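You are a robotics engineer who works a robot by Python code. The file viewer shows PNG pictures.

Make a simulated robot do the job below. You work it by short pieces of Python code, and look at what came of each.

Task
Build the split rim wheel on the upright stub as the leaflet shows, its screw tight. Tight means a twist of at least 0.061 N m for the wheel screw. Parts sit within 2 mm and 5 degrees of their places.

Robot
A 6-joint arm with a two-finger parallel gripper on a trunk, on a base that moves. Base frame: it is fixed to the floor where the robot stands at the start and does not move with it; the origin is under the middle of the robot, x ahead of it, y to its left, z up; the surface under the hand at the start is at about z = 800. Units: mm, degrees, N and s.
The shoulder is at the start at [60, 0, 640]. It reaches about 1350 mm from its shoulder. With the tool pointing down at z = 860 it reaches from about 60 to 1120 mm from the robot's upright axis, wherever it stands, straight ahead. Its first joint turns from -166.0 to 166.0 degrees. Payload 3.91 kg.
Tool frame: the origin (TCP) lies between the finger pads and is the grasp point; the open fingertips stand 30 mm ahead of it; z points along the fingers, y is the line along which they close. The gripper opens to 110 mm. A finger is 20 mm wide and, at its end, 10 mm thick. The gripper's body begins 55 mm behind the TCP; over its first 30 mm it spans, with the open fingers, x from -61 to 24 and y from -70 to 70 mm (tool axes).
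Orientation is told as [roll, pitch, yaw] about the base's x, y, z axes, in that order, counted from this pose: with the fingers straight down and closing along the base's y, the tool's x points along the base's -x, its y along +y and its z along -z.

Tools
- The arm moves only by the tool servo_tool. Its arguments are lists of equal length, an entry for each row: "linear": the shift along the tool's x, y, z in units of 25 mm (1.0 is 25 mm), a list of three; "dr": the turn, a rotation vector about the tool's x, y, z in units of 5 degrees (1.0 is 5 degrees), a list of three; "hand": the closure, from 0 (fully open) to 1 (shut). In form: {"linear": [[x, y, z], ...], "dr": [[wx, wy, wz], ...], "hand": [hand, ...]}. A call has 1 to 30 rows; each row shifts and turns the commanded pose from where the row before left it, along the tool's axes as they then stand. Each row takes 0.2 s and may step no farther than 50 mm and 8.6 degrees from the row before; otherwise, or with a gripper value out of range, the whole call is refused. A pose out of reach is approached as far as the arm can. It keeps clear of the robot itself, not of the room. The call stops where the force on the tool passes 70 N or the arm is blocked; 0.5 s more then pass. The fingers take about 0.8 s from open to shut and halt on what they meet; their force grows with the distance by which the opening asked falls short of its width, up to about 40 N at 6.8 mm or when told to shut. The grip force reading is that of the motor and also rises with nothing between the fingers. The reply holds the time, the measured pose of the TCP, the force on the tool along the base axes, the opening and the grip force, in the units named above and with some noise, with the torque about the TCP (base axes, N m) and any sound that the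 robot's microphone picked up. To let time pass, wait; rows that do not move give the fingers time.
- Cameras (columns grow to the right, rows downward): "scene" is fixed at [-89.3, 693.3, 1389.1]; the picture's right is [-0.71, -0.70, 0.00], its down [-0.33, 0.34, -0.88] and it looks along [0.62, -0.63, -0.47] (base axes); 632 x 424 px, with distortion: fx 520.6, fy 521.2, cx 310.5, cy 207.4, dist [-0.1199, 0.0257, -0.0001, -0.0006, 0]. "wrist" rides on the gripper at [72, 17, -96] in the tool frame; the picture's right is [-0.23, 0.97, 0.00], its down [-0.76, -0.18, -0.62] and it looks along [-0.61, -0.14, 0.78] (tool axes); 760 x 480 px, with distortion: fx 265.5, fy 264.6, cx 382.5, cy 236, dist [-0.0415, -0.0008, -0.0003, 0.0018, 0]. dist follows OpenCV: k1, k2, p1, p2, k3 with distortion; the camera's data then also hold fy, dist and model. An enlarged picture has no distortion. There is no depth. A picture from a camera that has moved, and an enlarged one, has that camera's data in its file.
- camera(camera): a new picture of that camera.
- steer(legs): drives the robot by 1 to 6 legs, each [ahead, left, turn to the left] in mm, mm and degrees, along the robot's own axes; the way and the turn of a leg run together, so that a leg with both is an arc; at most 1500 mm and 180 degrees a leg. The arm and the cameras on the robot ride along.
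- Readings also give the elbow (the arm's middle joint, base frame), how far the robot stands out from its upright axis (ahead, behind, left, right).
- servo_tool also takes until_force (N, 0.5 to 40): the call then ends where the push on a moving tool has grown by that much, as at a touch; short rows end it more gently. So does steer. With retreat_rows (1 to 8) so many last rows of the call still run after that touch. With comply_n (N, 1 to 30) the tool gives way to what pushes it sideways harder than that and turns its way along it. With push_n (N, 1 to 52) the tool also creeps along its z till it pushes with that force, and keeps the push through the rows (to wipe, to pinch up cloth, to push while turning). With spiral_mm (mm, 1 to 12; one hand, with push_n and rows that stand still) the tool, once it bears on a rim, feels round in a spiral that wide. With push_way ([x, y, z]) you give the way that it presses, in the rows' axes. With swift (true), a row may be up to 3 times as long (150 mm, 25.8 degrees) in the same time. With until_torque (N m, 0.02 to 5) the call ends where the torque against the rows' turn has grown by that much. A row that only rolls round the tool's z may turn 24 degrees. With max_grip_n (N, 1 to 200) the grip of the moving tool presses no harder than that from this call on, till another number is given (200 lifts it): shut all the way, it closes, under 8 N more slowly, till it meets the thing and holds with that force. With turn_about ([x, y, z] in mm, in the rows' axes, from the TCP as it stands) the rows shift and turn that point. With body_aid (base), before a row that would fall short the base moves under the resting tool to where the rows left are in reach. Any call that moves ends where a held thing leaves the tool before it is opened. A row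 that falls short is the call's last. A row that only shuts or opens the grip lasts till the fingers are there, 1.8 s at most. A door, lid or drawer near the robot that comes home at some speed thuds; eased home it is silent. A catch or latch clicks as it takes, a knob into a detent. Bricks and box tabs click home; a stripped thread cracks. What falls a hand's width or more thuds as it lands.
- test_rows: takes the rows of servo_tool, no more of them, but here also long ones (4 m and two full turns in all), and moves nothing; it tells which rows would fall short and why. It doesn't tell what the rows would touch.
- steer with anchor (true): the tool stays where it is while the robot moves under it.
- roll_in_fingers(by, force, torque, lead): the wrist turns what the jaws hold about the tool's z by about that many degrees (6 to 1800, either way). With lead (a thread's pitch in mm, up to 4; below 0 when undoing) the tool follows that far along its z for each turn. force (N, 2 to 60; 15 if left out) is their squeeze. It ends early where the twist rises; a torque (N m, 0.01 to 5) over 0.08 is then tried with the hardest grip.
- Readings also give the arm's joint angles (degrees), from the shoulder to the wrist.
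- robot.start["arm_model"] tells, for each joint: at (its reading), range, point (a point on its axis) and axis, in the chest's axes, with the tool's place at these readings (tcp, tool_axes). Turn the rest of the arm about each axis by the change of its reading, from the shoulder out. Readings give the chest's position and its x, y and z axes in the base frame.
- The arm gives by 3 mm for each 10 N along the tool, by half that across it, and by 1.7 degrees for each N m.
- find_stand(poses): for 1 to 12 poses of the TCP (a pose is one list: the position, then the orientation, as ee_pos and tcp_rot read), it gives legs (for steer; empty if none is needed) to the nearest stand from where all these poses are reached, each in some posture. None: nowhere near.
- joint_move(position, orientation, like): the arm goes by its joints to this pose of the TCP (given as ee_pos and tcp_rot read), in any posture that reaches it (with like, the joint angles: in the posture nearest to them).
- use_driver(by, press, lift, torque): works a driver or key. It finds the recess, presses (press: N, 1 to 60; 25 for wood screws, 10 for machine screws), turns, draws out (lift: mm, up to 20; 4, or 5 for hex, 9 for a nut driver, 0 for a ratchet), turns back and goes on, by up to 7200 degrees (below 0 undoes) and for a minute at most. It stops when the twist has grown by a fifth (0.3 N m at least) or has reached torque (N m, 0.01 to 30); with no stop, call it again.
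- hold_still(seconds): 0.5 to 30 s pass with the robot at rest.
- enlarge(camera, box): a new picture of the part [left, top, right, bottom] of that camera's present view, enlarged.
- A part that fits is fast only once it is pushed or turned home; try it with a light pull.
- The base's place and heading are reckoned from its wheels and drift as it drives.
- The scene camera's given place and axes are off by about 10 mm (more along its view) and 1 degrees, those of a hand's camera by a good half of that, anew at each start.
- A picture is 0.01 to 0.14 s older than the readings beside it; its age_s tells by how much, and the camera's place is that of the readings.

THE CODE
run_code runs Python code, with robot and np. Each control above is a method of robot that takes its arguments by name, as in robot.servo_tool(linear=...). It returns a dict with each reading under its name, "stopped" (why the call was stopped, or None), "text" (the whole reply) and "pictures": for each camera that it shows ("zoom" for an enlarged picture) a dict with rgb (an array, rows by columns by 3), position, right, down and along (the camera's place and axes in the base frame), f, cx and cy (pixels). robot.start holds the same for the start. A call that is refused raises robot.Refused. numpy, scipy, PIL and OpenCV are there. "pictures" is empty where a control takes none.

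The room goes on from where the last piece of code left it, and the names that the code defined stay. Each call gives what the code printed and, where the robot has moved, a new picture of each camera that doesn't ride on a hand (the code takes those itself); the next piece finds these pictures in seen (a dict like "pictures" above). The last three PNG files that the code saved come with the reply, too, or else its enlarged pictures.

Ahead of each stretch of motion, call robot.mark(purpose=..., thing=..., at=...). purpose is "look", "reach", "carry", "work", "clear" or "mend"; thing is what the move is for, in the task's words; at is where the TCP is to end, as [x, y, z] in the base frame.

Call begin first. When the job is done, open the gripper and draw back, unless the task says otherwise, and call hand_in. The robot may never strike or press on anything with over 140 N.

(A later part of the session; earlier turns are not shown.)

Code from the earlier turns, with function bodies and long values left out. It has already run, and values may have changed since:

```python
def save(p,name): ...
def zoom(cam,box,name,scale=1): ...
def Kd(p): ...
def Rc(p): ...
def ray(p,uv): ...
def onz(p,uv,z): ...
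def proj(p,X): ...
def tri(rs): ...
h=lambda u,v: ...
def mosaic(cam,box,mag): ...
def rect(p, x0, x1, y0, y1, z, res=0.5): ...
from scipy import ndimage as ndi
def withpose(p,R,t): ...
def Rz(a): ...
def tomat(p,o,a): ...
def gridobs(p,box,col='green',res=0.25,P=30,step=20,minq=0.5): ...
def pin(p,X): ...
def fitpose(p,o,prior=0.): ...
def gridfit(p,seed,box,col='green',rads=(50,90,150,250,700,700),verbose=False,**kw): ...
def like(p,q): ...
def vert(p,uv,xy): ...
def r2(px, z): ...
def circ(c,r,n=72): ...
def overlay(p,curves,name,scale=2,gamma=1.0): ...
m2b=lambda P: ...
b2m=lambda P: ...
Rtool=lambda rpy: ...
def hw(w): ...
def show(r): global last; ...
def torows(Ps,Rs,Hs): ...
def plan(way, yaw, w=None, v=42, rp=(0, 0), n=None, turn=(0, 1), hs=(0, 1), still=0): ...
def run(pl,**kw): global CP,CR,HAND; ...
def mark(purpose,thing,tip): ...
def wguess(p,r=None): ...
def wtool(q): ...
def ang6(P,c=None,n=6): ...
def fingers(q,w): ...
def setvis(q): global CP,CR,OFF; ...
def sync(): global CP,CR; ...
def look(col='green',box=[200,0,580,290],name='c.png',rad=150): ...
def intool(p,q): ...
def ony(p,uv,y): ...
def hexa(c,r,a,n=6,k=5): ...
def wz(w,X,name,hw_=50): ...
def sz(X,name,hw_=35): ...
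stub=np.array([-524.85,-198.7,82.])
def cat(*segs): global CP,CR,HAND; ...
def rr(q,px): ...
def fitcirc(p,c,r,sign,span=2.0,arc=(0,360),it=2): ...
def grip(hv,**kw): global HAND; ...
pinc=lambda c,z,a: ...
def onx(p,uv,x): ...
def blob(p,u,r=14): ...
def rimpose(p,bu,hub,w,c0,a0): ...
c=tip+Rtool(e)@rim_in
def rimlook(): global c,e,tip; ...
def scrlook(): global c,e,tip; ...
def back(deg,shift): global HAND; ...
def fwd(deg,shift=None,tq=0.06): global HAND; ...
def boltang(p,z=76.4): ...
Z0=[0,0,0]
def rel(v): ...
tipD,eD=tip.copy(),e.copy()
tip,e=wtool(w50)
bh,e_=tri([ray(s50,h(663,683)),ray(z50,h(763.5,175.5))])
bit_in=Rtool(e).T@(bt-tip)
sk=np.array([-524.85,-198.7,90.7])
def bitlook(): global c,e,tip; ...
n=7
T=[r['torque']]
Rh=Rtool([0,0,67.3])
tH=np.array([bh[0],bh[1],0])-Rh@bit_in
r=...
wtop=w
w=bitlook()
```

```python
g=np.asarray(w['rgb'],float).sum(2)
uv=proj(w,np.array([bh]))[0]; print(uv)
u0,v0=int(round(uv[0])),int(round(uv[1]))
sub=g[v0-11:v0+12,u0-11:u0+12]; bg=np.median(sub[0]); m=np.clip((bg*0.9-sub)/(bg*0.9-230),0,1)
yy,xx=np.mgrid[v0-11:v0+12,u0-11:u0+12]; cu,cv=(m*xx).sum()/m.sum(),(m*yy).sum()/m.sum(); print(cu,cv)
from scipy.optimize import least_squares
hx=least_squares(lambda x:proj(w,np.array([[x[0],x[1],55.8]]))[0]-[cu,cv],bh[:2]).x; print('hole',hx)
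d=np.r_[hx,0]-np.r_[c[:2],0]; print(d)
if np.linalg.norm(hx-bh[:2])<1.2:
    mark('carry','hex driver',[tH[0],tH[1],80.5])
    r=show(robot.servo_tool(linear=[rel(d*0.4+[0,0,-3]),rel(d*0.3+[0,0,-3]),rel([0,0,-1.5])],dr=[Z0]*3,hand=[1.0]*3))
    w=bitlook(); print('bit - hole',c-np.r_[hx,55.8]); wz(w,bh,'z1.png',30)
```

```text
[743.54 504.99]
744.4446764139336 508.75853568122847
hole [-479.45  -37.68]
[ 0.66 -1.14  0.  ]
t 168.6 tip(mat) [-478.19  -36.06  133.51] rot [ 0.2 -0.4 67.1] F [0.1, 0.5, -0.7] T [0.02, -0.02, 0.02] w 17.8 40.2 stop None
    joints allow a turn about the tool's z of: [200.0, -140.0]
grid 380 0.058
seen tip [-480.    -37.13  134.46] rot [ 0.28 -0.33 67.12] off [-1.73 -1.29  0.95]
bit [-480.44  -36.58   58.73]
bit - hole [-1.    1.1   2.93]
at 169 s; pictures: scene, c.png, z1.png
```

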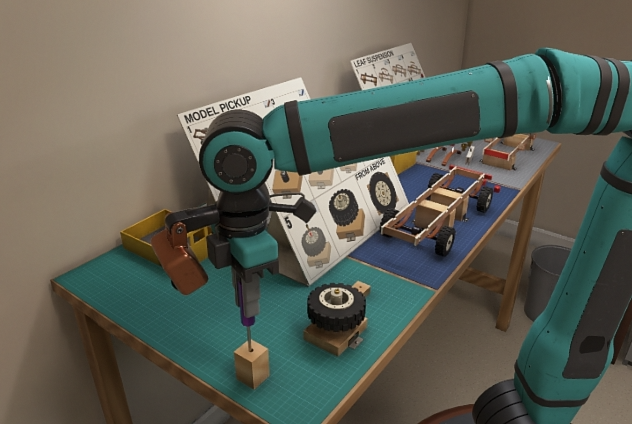

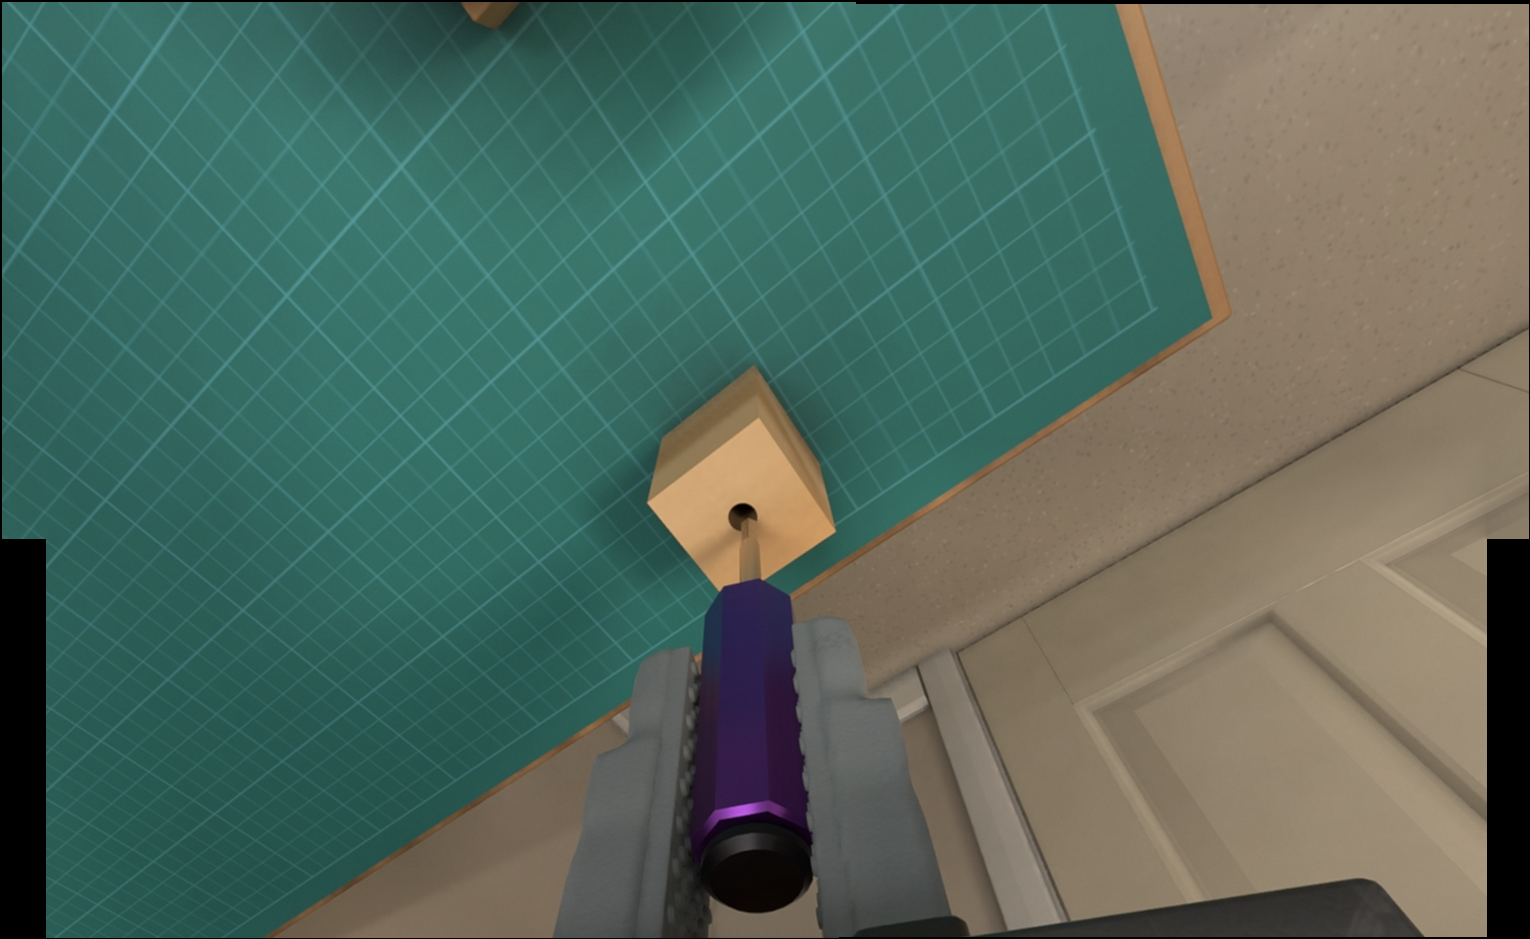

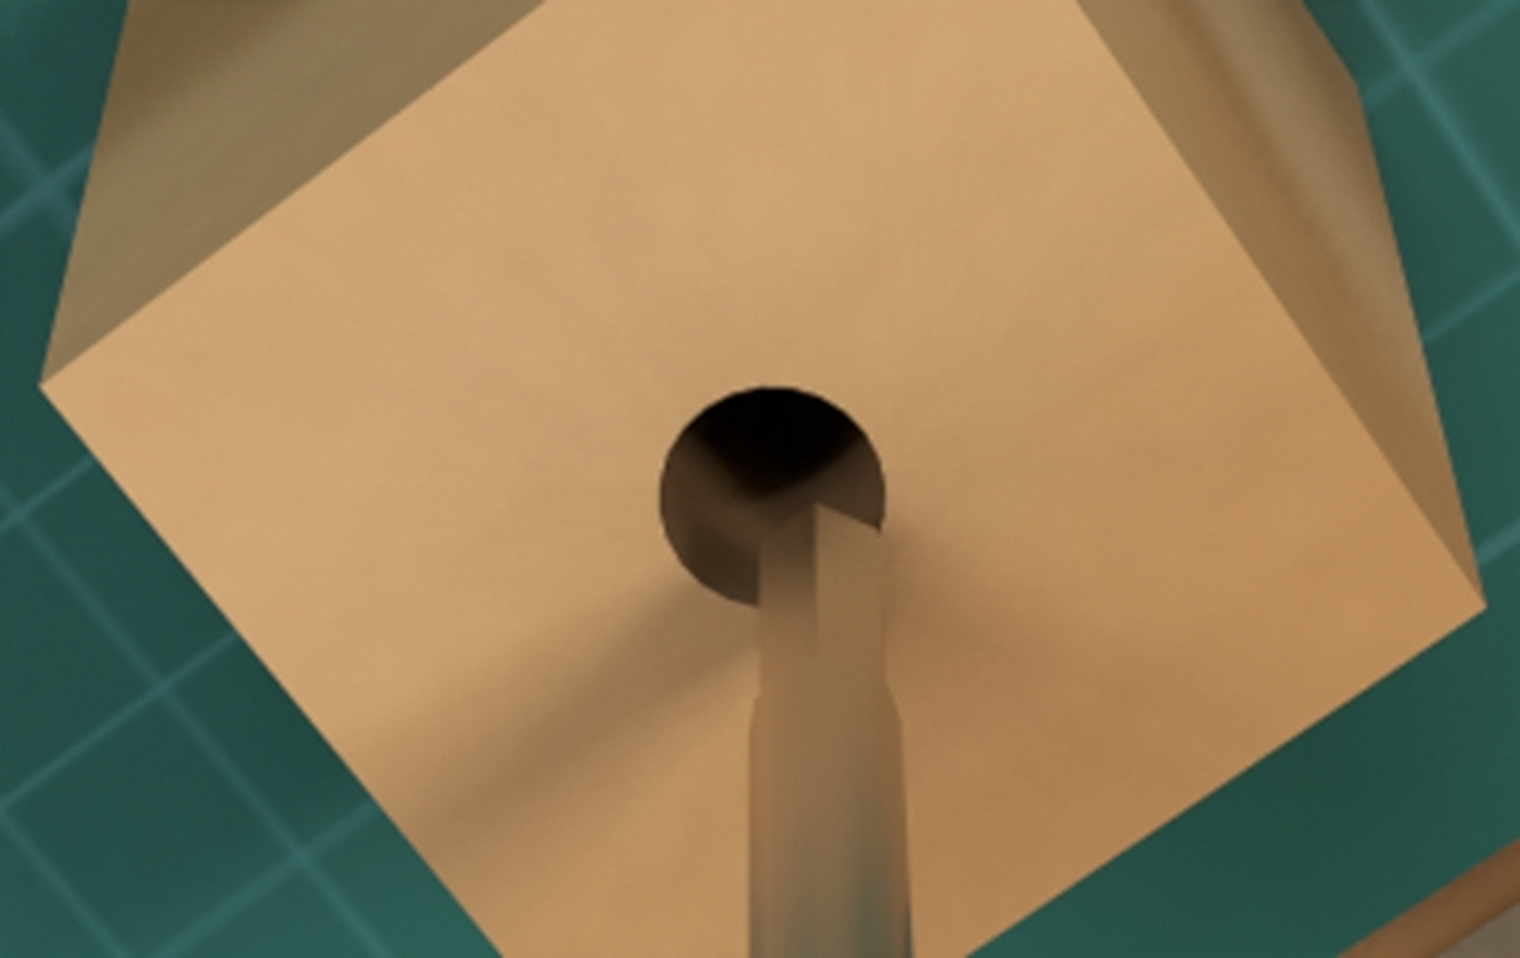

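```python
g=np.asarray(w['rgb'],float).sum(2)
def holefit(w,g,z=55.8):
    # use only the part of the edge not hidden by the bit
    A=np.radians(np.arange(0,360,6)); cuv=proj(w,np.array([bh]))[0]
    pts=[]
    for a in A:
        rr=np.arange(2.6,5.6,0.05); X=np.c_[bh[0]+rr*np.cos(a),bh[1]+rr*np.sin(a),np.full(len(rr),z)]
        uv=proj(w,X); dv=uv[-1]-cuv
        if dv[1]>0 and dv[0]>-10: continue
        s=ndi.map_coordinates(g,[uv[:,1],uv[:,0]],order=1); k=np.argmax(ndi.gaussian_filter1d(np.gradient(s),3)); pts.append(X[k,:2])
    pts=np.array(pts); return least_squares(lambda x:np.linalg.norm(pts-x[:2],axis=1)-x[2],[bh[0],bh[1],3.8],loss='soft_l1',f_scale=.1).x
hf=holefit(w,g); print(hf); hx=hf[:2]
d=np.r_[hx-c[:2],0]; print(d)
r=show(robot.servo_tool(linear=[rel(d*0.6+[0,0,-0.5]),rel(d*0.25+[0,0,-0.5])],dr=[Z0]*2,hand=[1.0]*2))
w=bitlook(); print('bit - hole',c-np.r_[hx,55.8]); wz(w,bh,'z1.png',30)
```

```text
[-479.69  -38.66    3.84]
[ 0.75 -2.08  0.  ]
t 169.4 tip(mat) [-477.52  -38.38  132.21] rot [ 0.2 -0.4 67.1] F [-0.3, 0.1, 0.3] T [0.0, 0.01, 0.02] w 17.8 40.4 stop None
    joints allow a turn about the tool's z of: [200.0, -140.0]
grid 384 0.06
seen tip [-478.56  -38.96  133.95] rot [ 0.29 -0.32 67.11] off [-0.97 -0.8   1.74]
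bit [-479.02  -38.41   58.22]
bit - hole [0.67 0.25 2.42]
at 169 s; pictures: scene, c.png, z1.png
```

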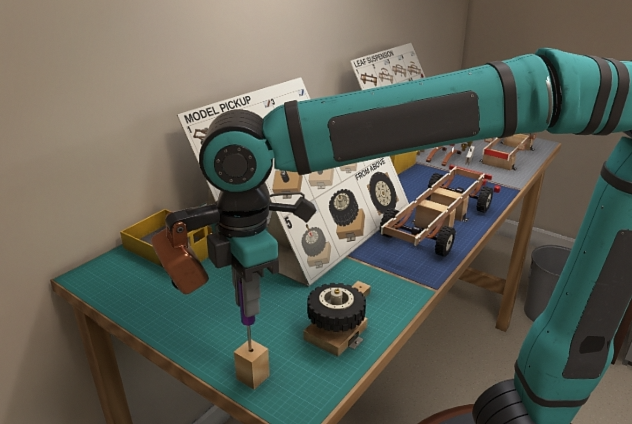

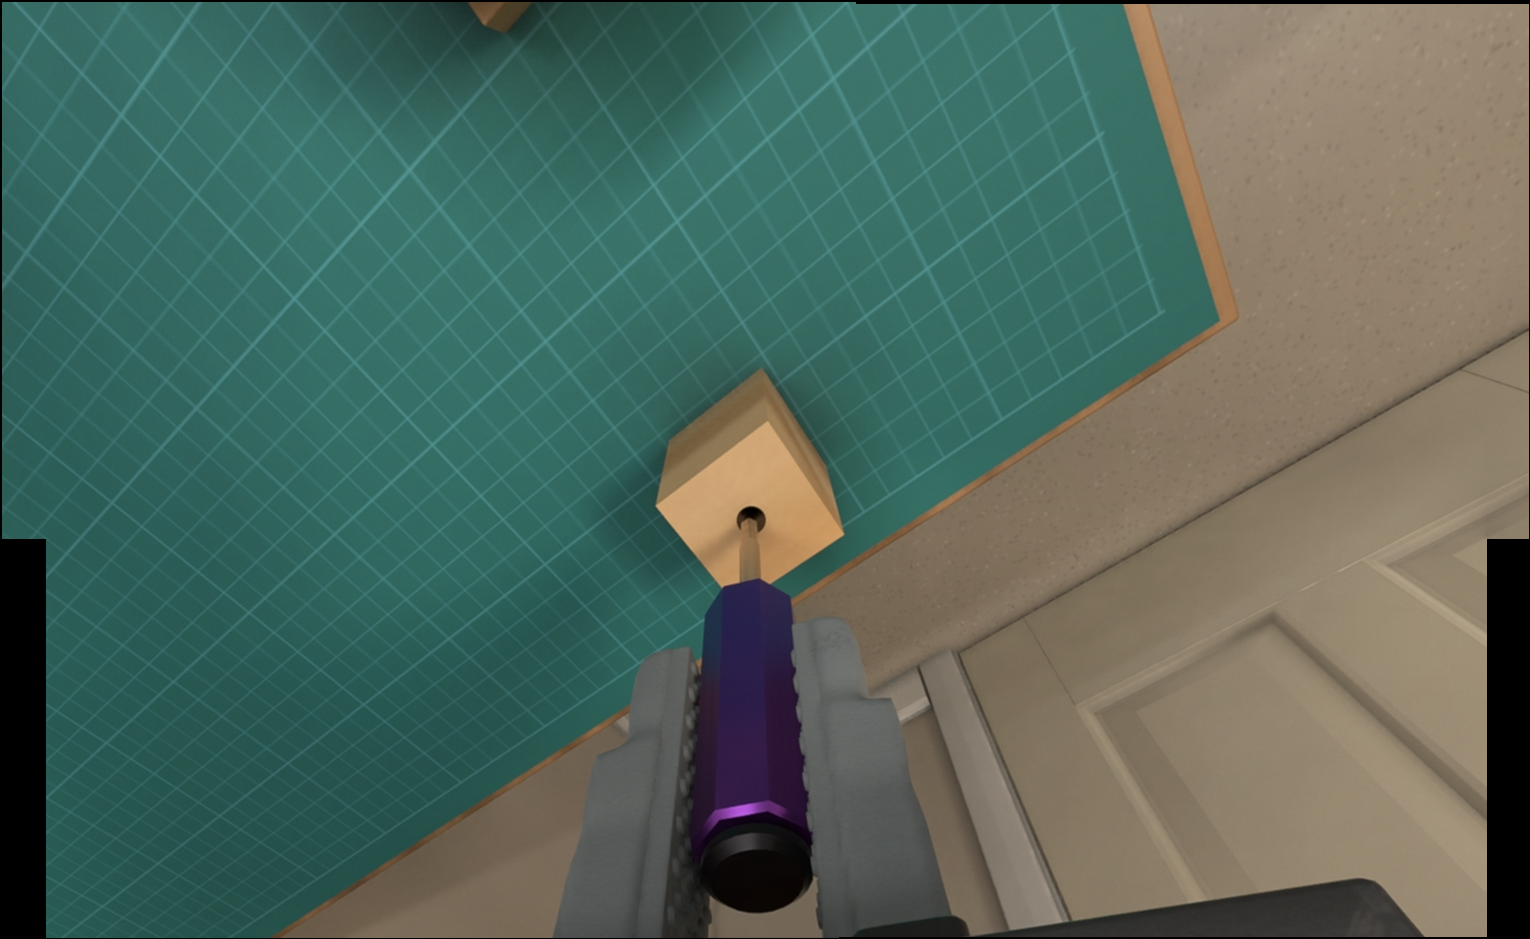

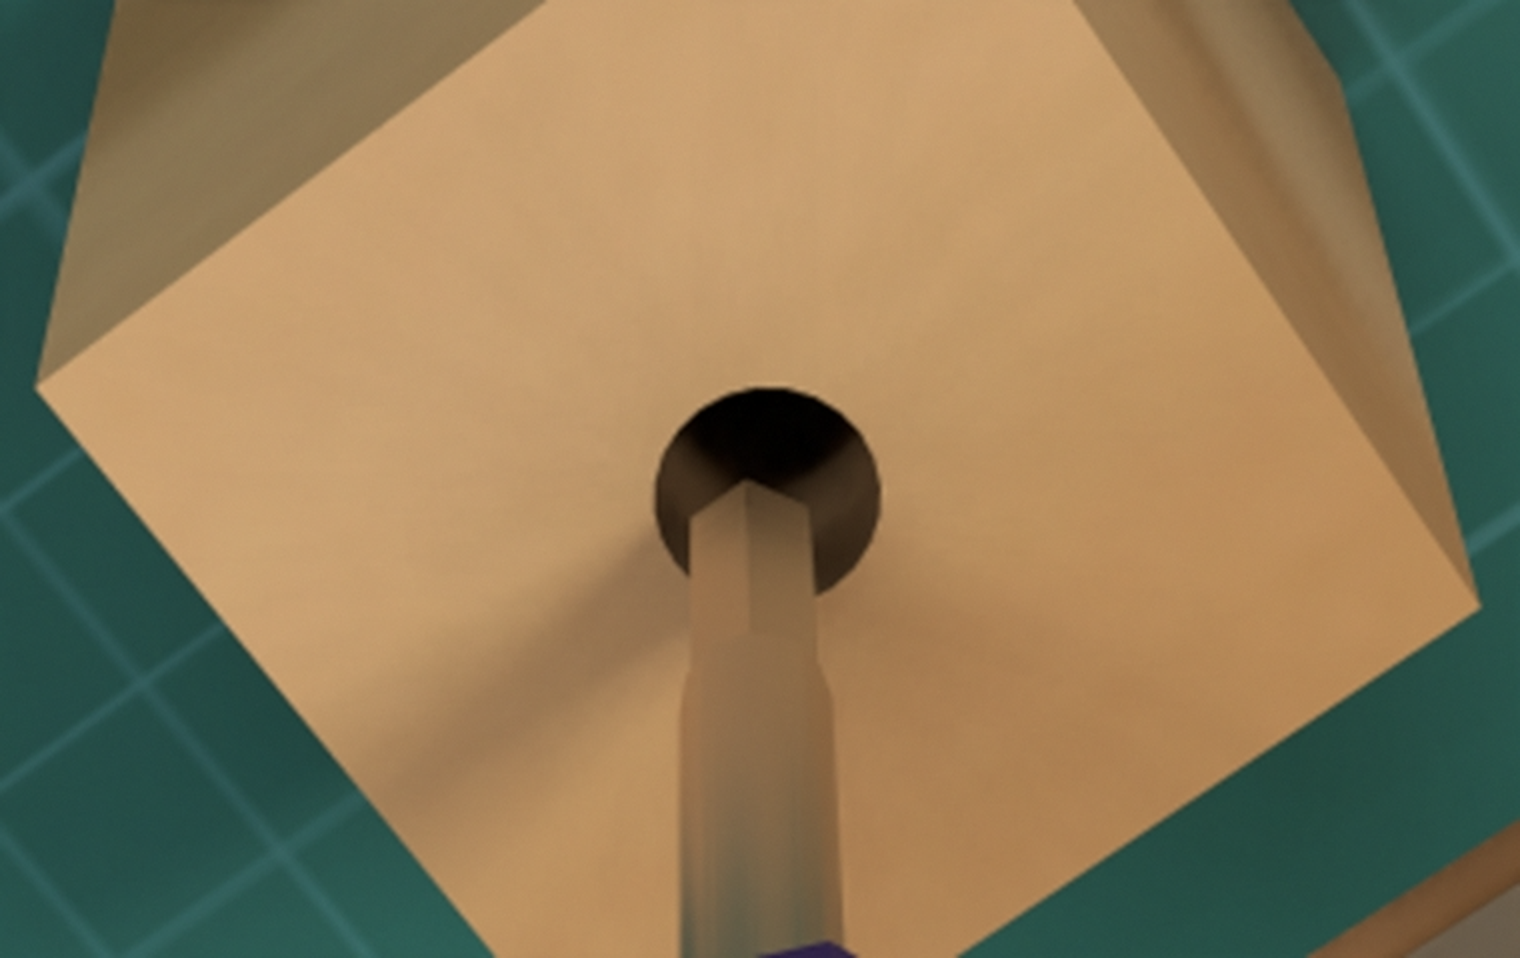

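```python
dz=tip[2]-80.4
steps=[3,4]+[5]*8+[3.5,2]; steps=np.array(steps+[dz-sum(steps)]); print(steps)
lin=[rel([-0.25 if i<2 else 0,0,-s]) for i,s in enumerate(steps)]
r=show(robot.servo_tool(linear=lin,dr=[Z0]*len(lin),hand=[1.0]*len(lin),until_force=4))
w=bitlook(); print('tip - tipD',tip-tipD); sz(bh,'z1.png',70)
```

```text
[3.   4.   5.   5.   5.   5.   5.   5.   5.   5.   3.5  2.   1.05]
t 172.4 tip(mat) [-478.53  -40.45   80.81] rot [ 0.2 -0.4 67.1] F [0.6, 0.0, -0.2] T [0.0, 0.03, 0.01] w 17.8 40.2 stop None
    joints allow a turn about the tool's z of: [200.0, -140.0]
grid 328 0.061
seen tip [-479.31  -40.4    81.14] rot [ 0.29 -0.31 67.11] off [-0.71 -0.15  0.33]
bit [-479.78  -39.86    5.42]
tip - tipD [-0.18 -1.6   0.87]
at 172 s; pictures: scene, c.png, z1.png
```

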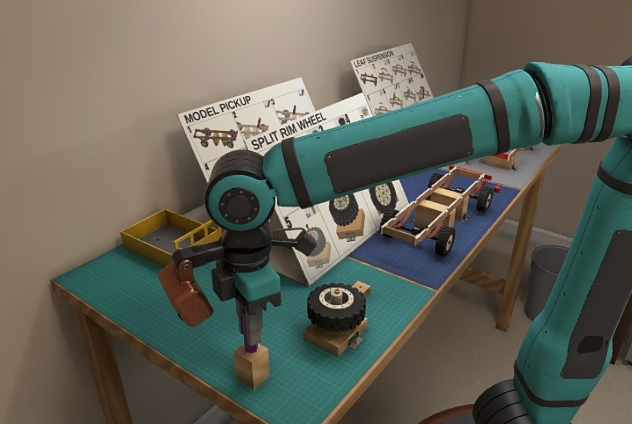

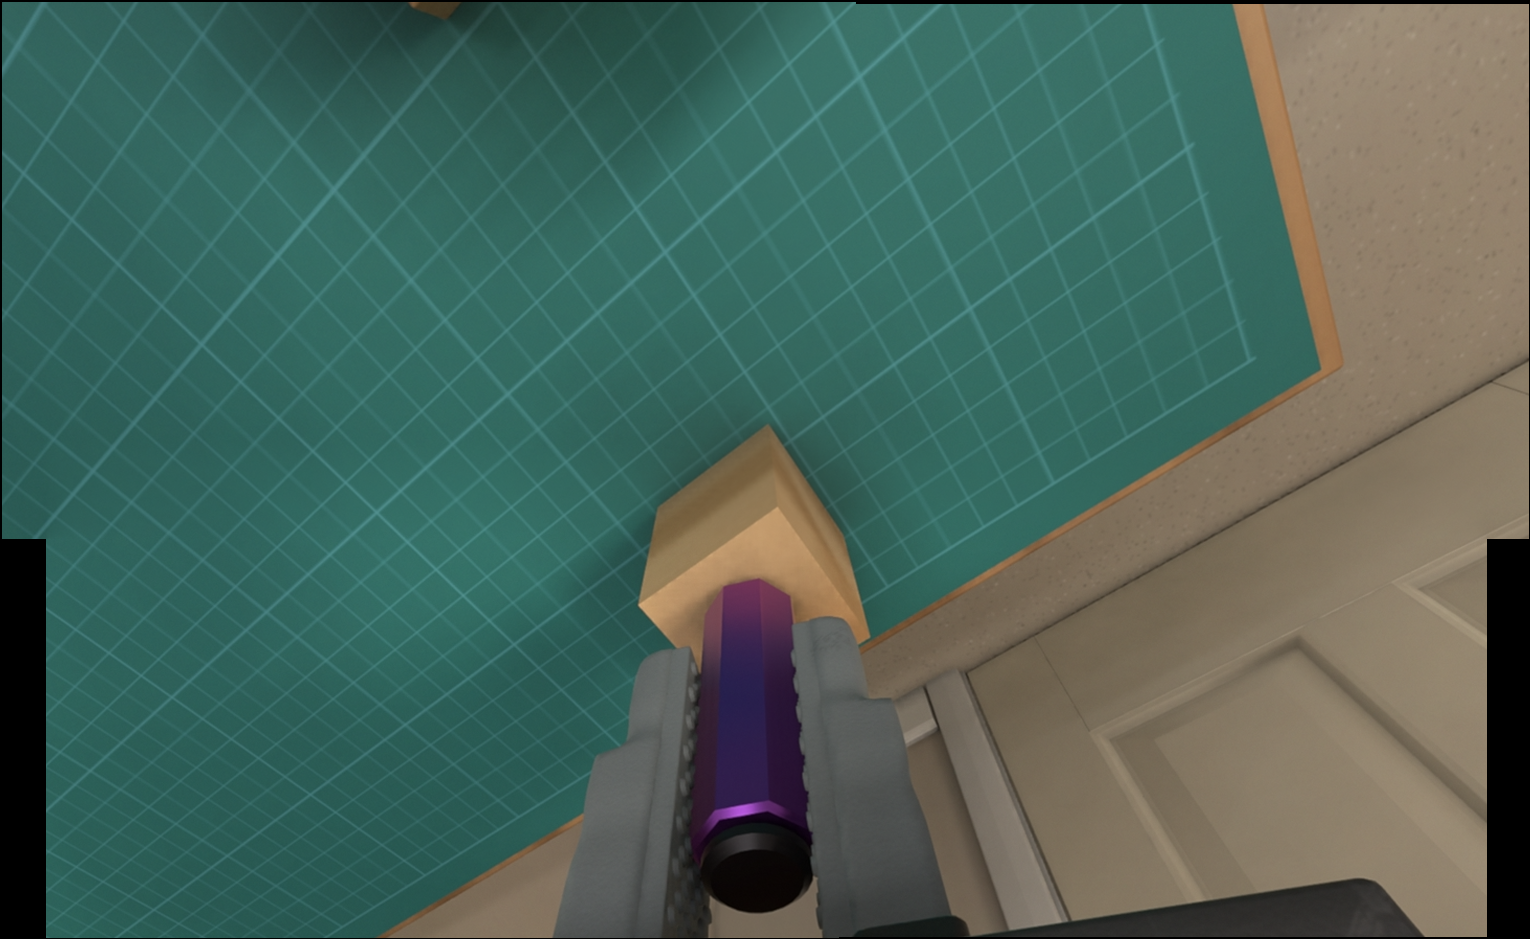

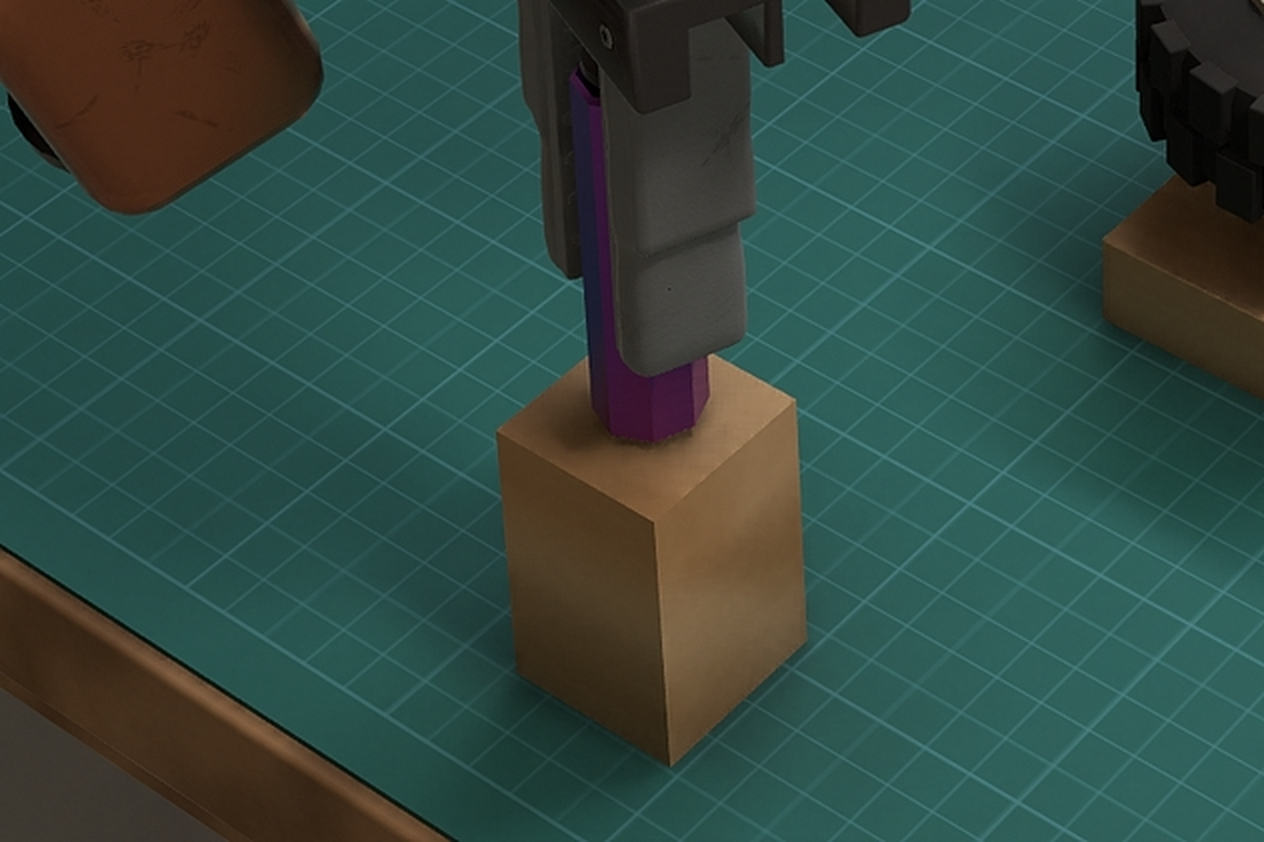

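```python
mark('clear','hex driver',[-479.3,-39.6,240])
h=hw(50)
ups=[6,18,30,36,36,24,10]
lin=[rel([0,0.7,-0.8]),Z0,Z0,Z0,Z0]+[rel([0,0,u]) for u in ups]
hand=[1.0,1.0,h,h,h]+[h]*len(ups)
r=show(robot.servo_tool(linear=lin,dr=[Z0]*len(lin),hand=hand)); HAND=h
w=look('green',box=[160,0,620,290]); sz(bh+[0,0,25],'z1.png',110); sz(np.array([stub[0],stub[1],55]),'z2.png',80)
```

```text
t 175.4 tip(mat) [-477.66  -38.66  239.21] rot [ 0.2 -0.4 67.1] F [0.1, -0.6, -1.0] T [-0.02, 0.0, 0.01] w 49.5 0.1 stop None
    joints allow a turn about the tool's z of: [200.0, -140.0]
grid 455 0.059
seen tip [-479.29  -38.39  239.79] rot [ 0.28 -0.3  67.13] off [-1.55  0.07  0.57]
at 175 s; pictures: scene, c.png, z1.png, z2.png
```

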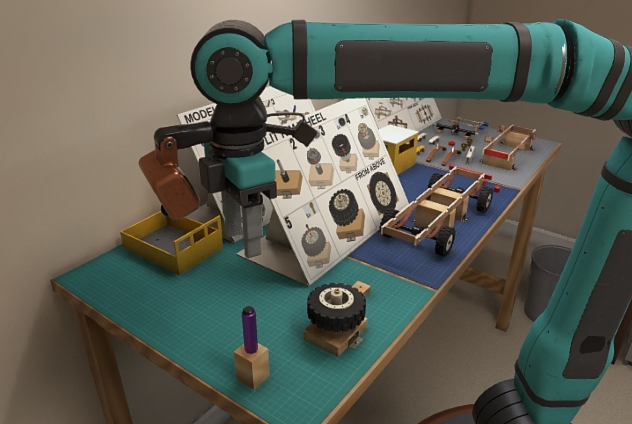

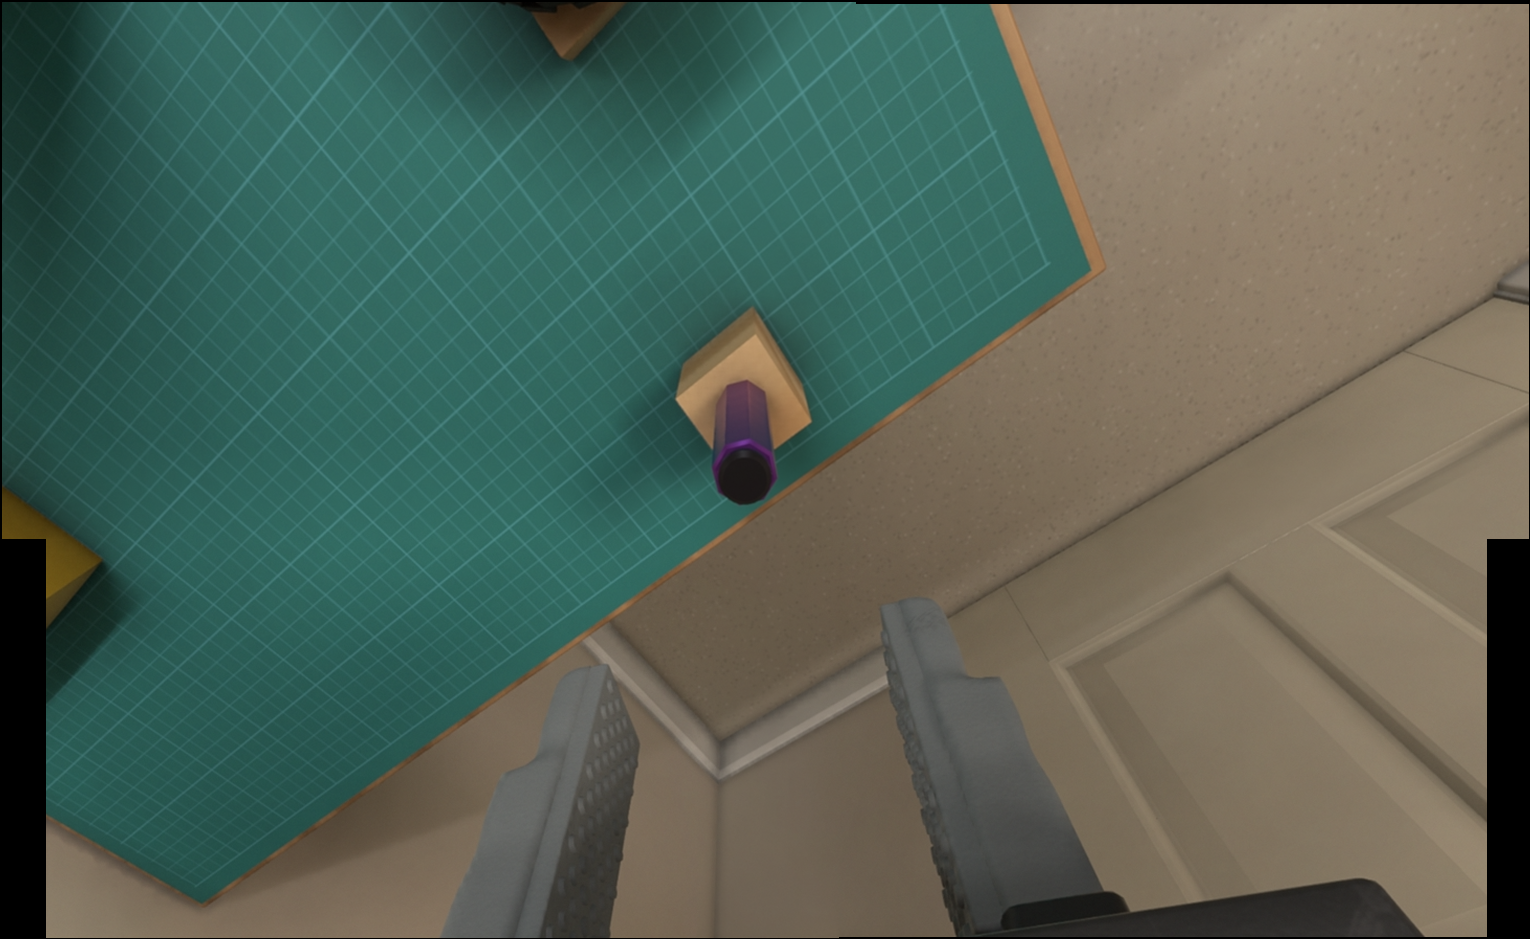

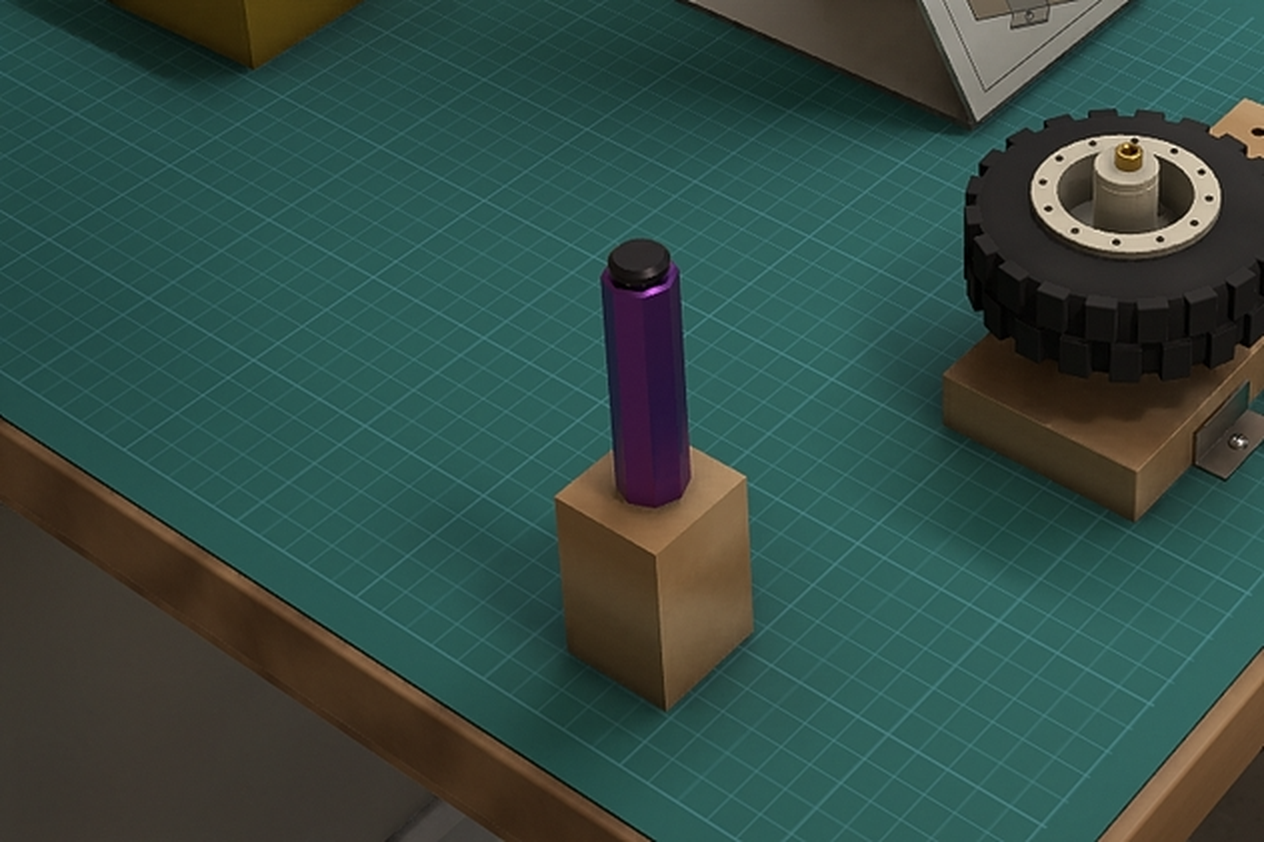

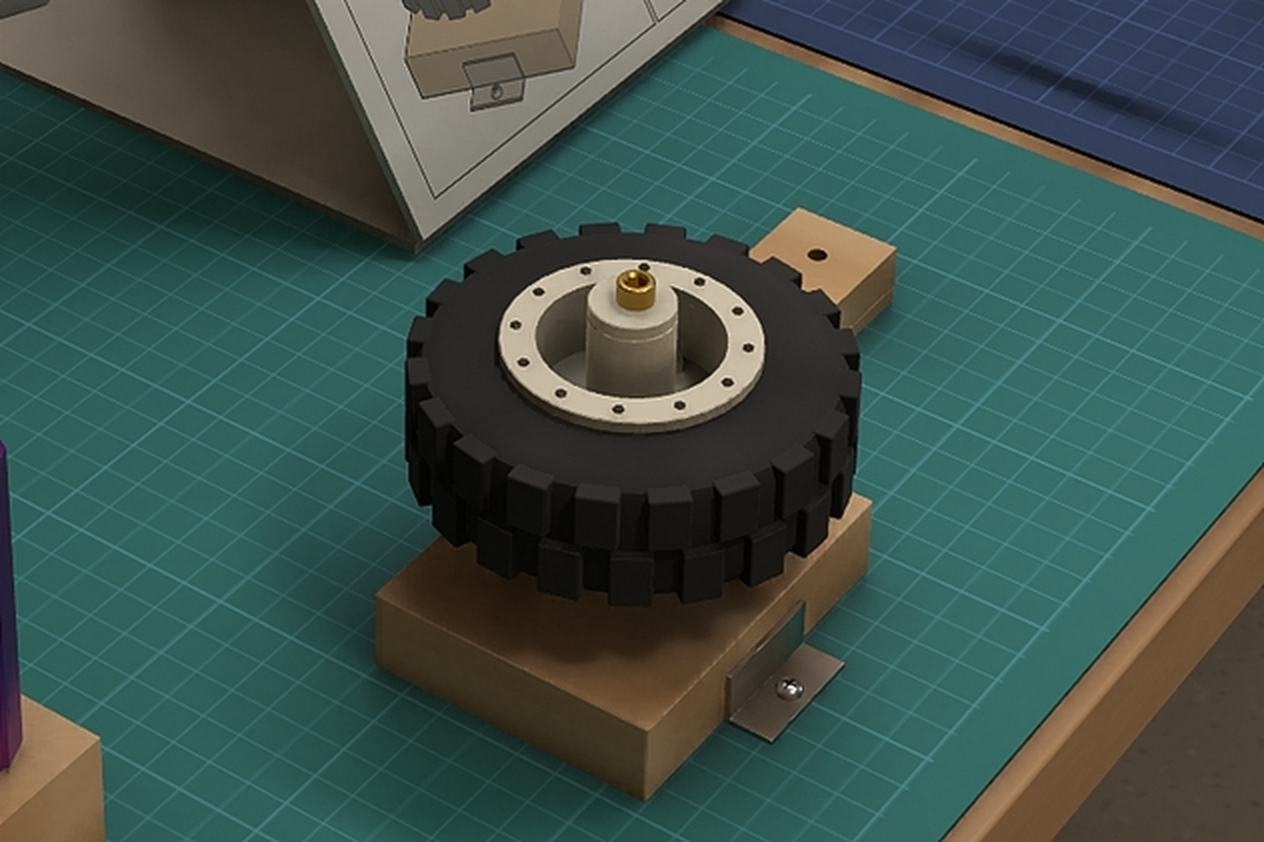

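```python
from PIL import Image
a=np.asarray(robot.start['pictures']['scene']['rgb']); b=np.asarray(robot.camera(camera='scene')['pictures']['scene']['rgb'])
Image.fromarray(np.concatenate([a,b],0).astype('uint8')).resize((1264,1696),Image.LANCZOS).save('cmp.png')
z=robot.enlarge(camera='scene',box=[270,140,420,275])['pictures']['zoom']['rgb']; Image.fromarray(np.asarray(z).astype('uint8')).save('leaf.png')
# top-down rectification of the last wrist view over the wheel at the stand's top height
def rect(p,zz,half=80,s=6):
    xs=np.arange(-half,half,1/s); X,Y=np.meshgrid(stub[0]+xs,stub[1]-xs)
    uv=proj(p,np.c_[X.ravel(),Y.ravel(),np.full(X.size,zz)])
    im=np.asarray(p['rgb'],float)
    return np.stack([ndi.map_coordinates(im[...,k],[uv[:,1],uv[:,0]],order=1).reshape(X.shape) for k in range(3)],-1).astype('uint8')
Image.fromarray(np.concatenate([rect(wtop,20,90,5),rect(wtop,76,60,7.5)],1)).save('rect.png')
```

```text
at 175 s; pictures: cmp.png, leaf.png, rect.png
```

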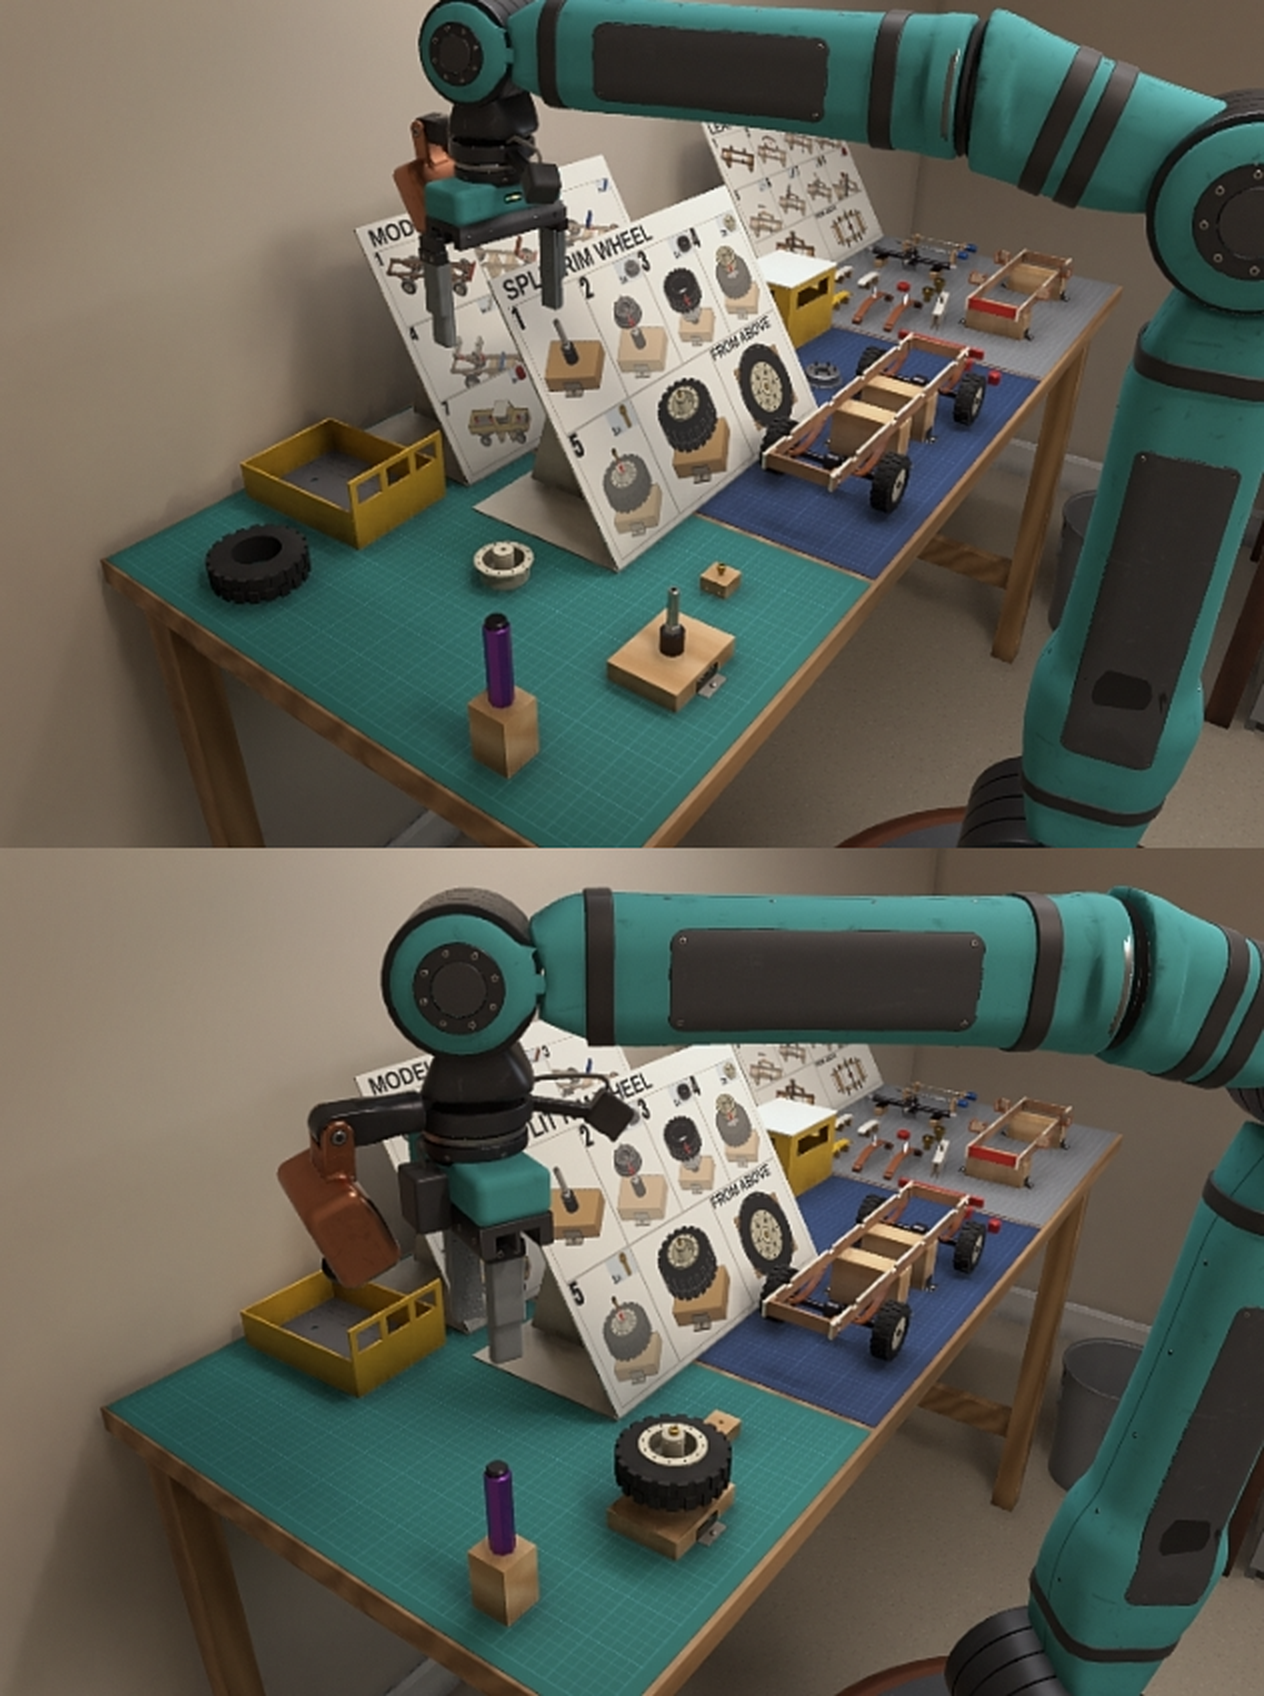

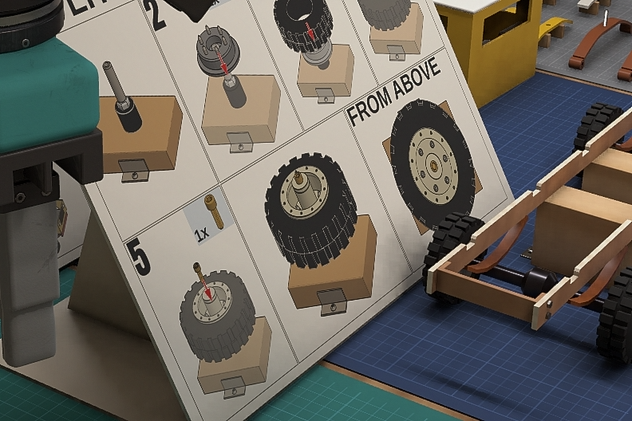

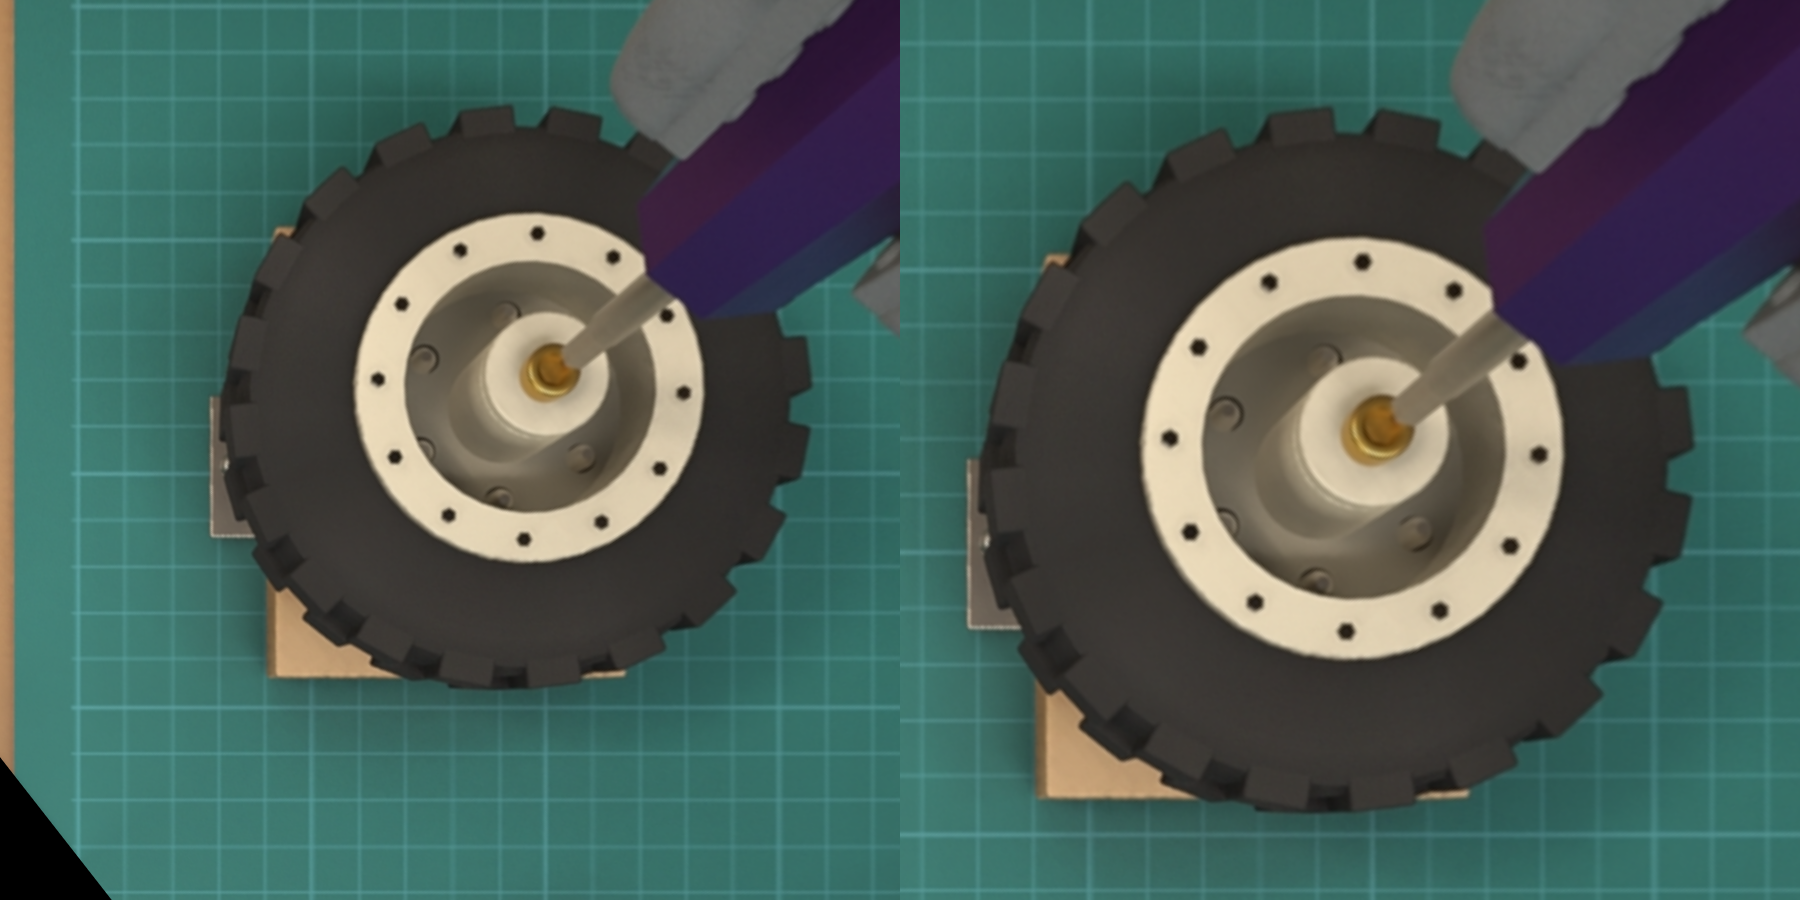

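Request:
hand_in()

```text
Handed in.
```

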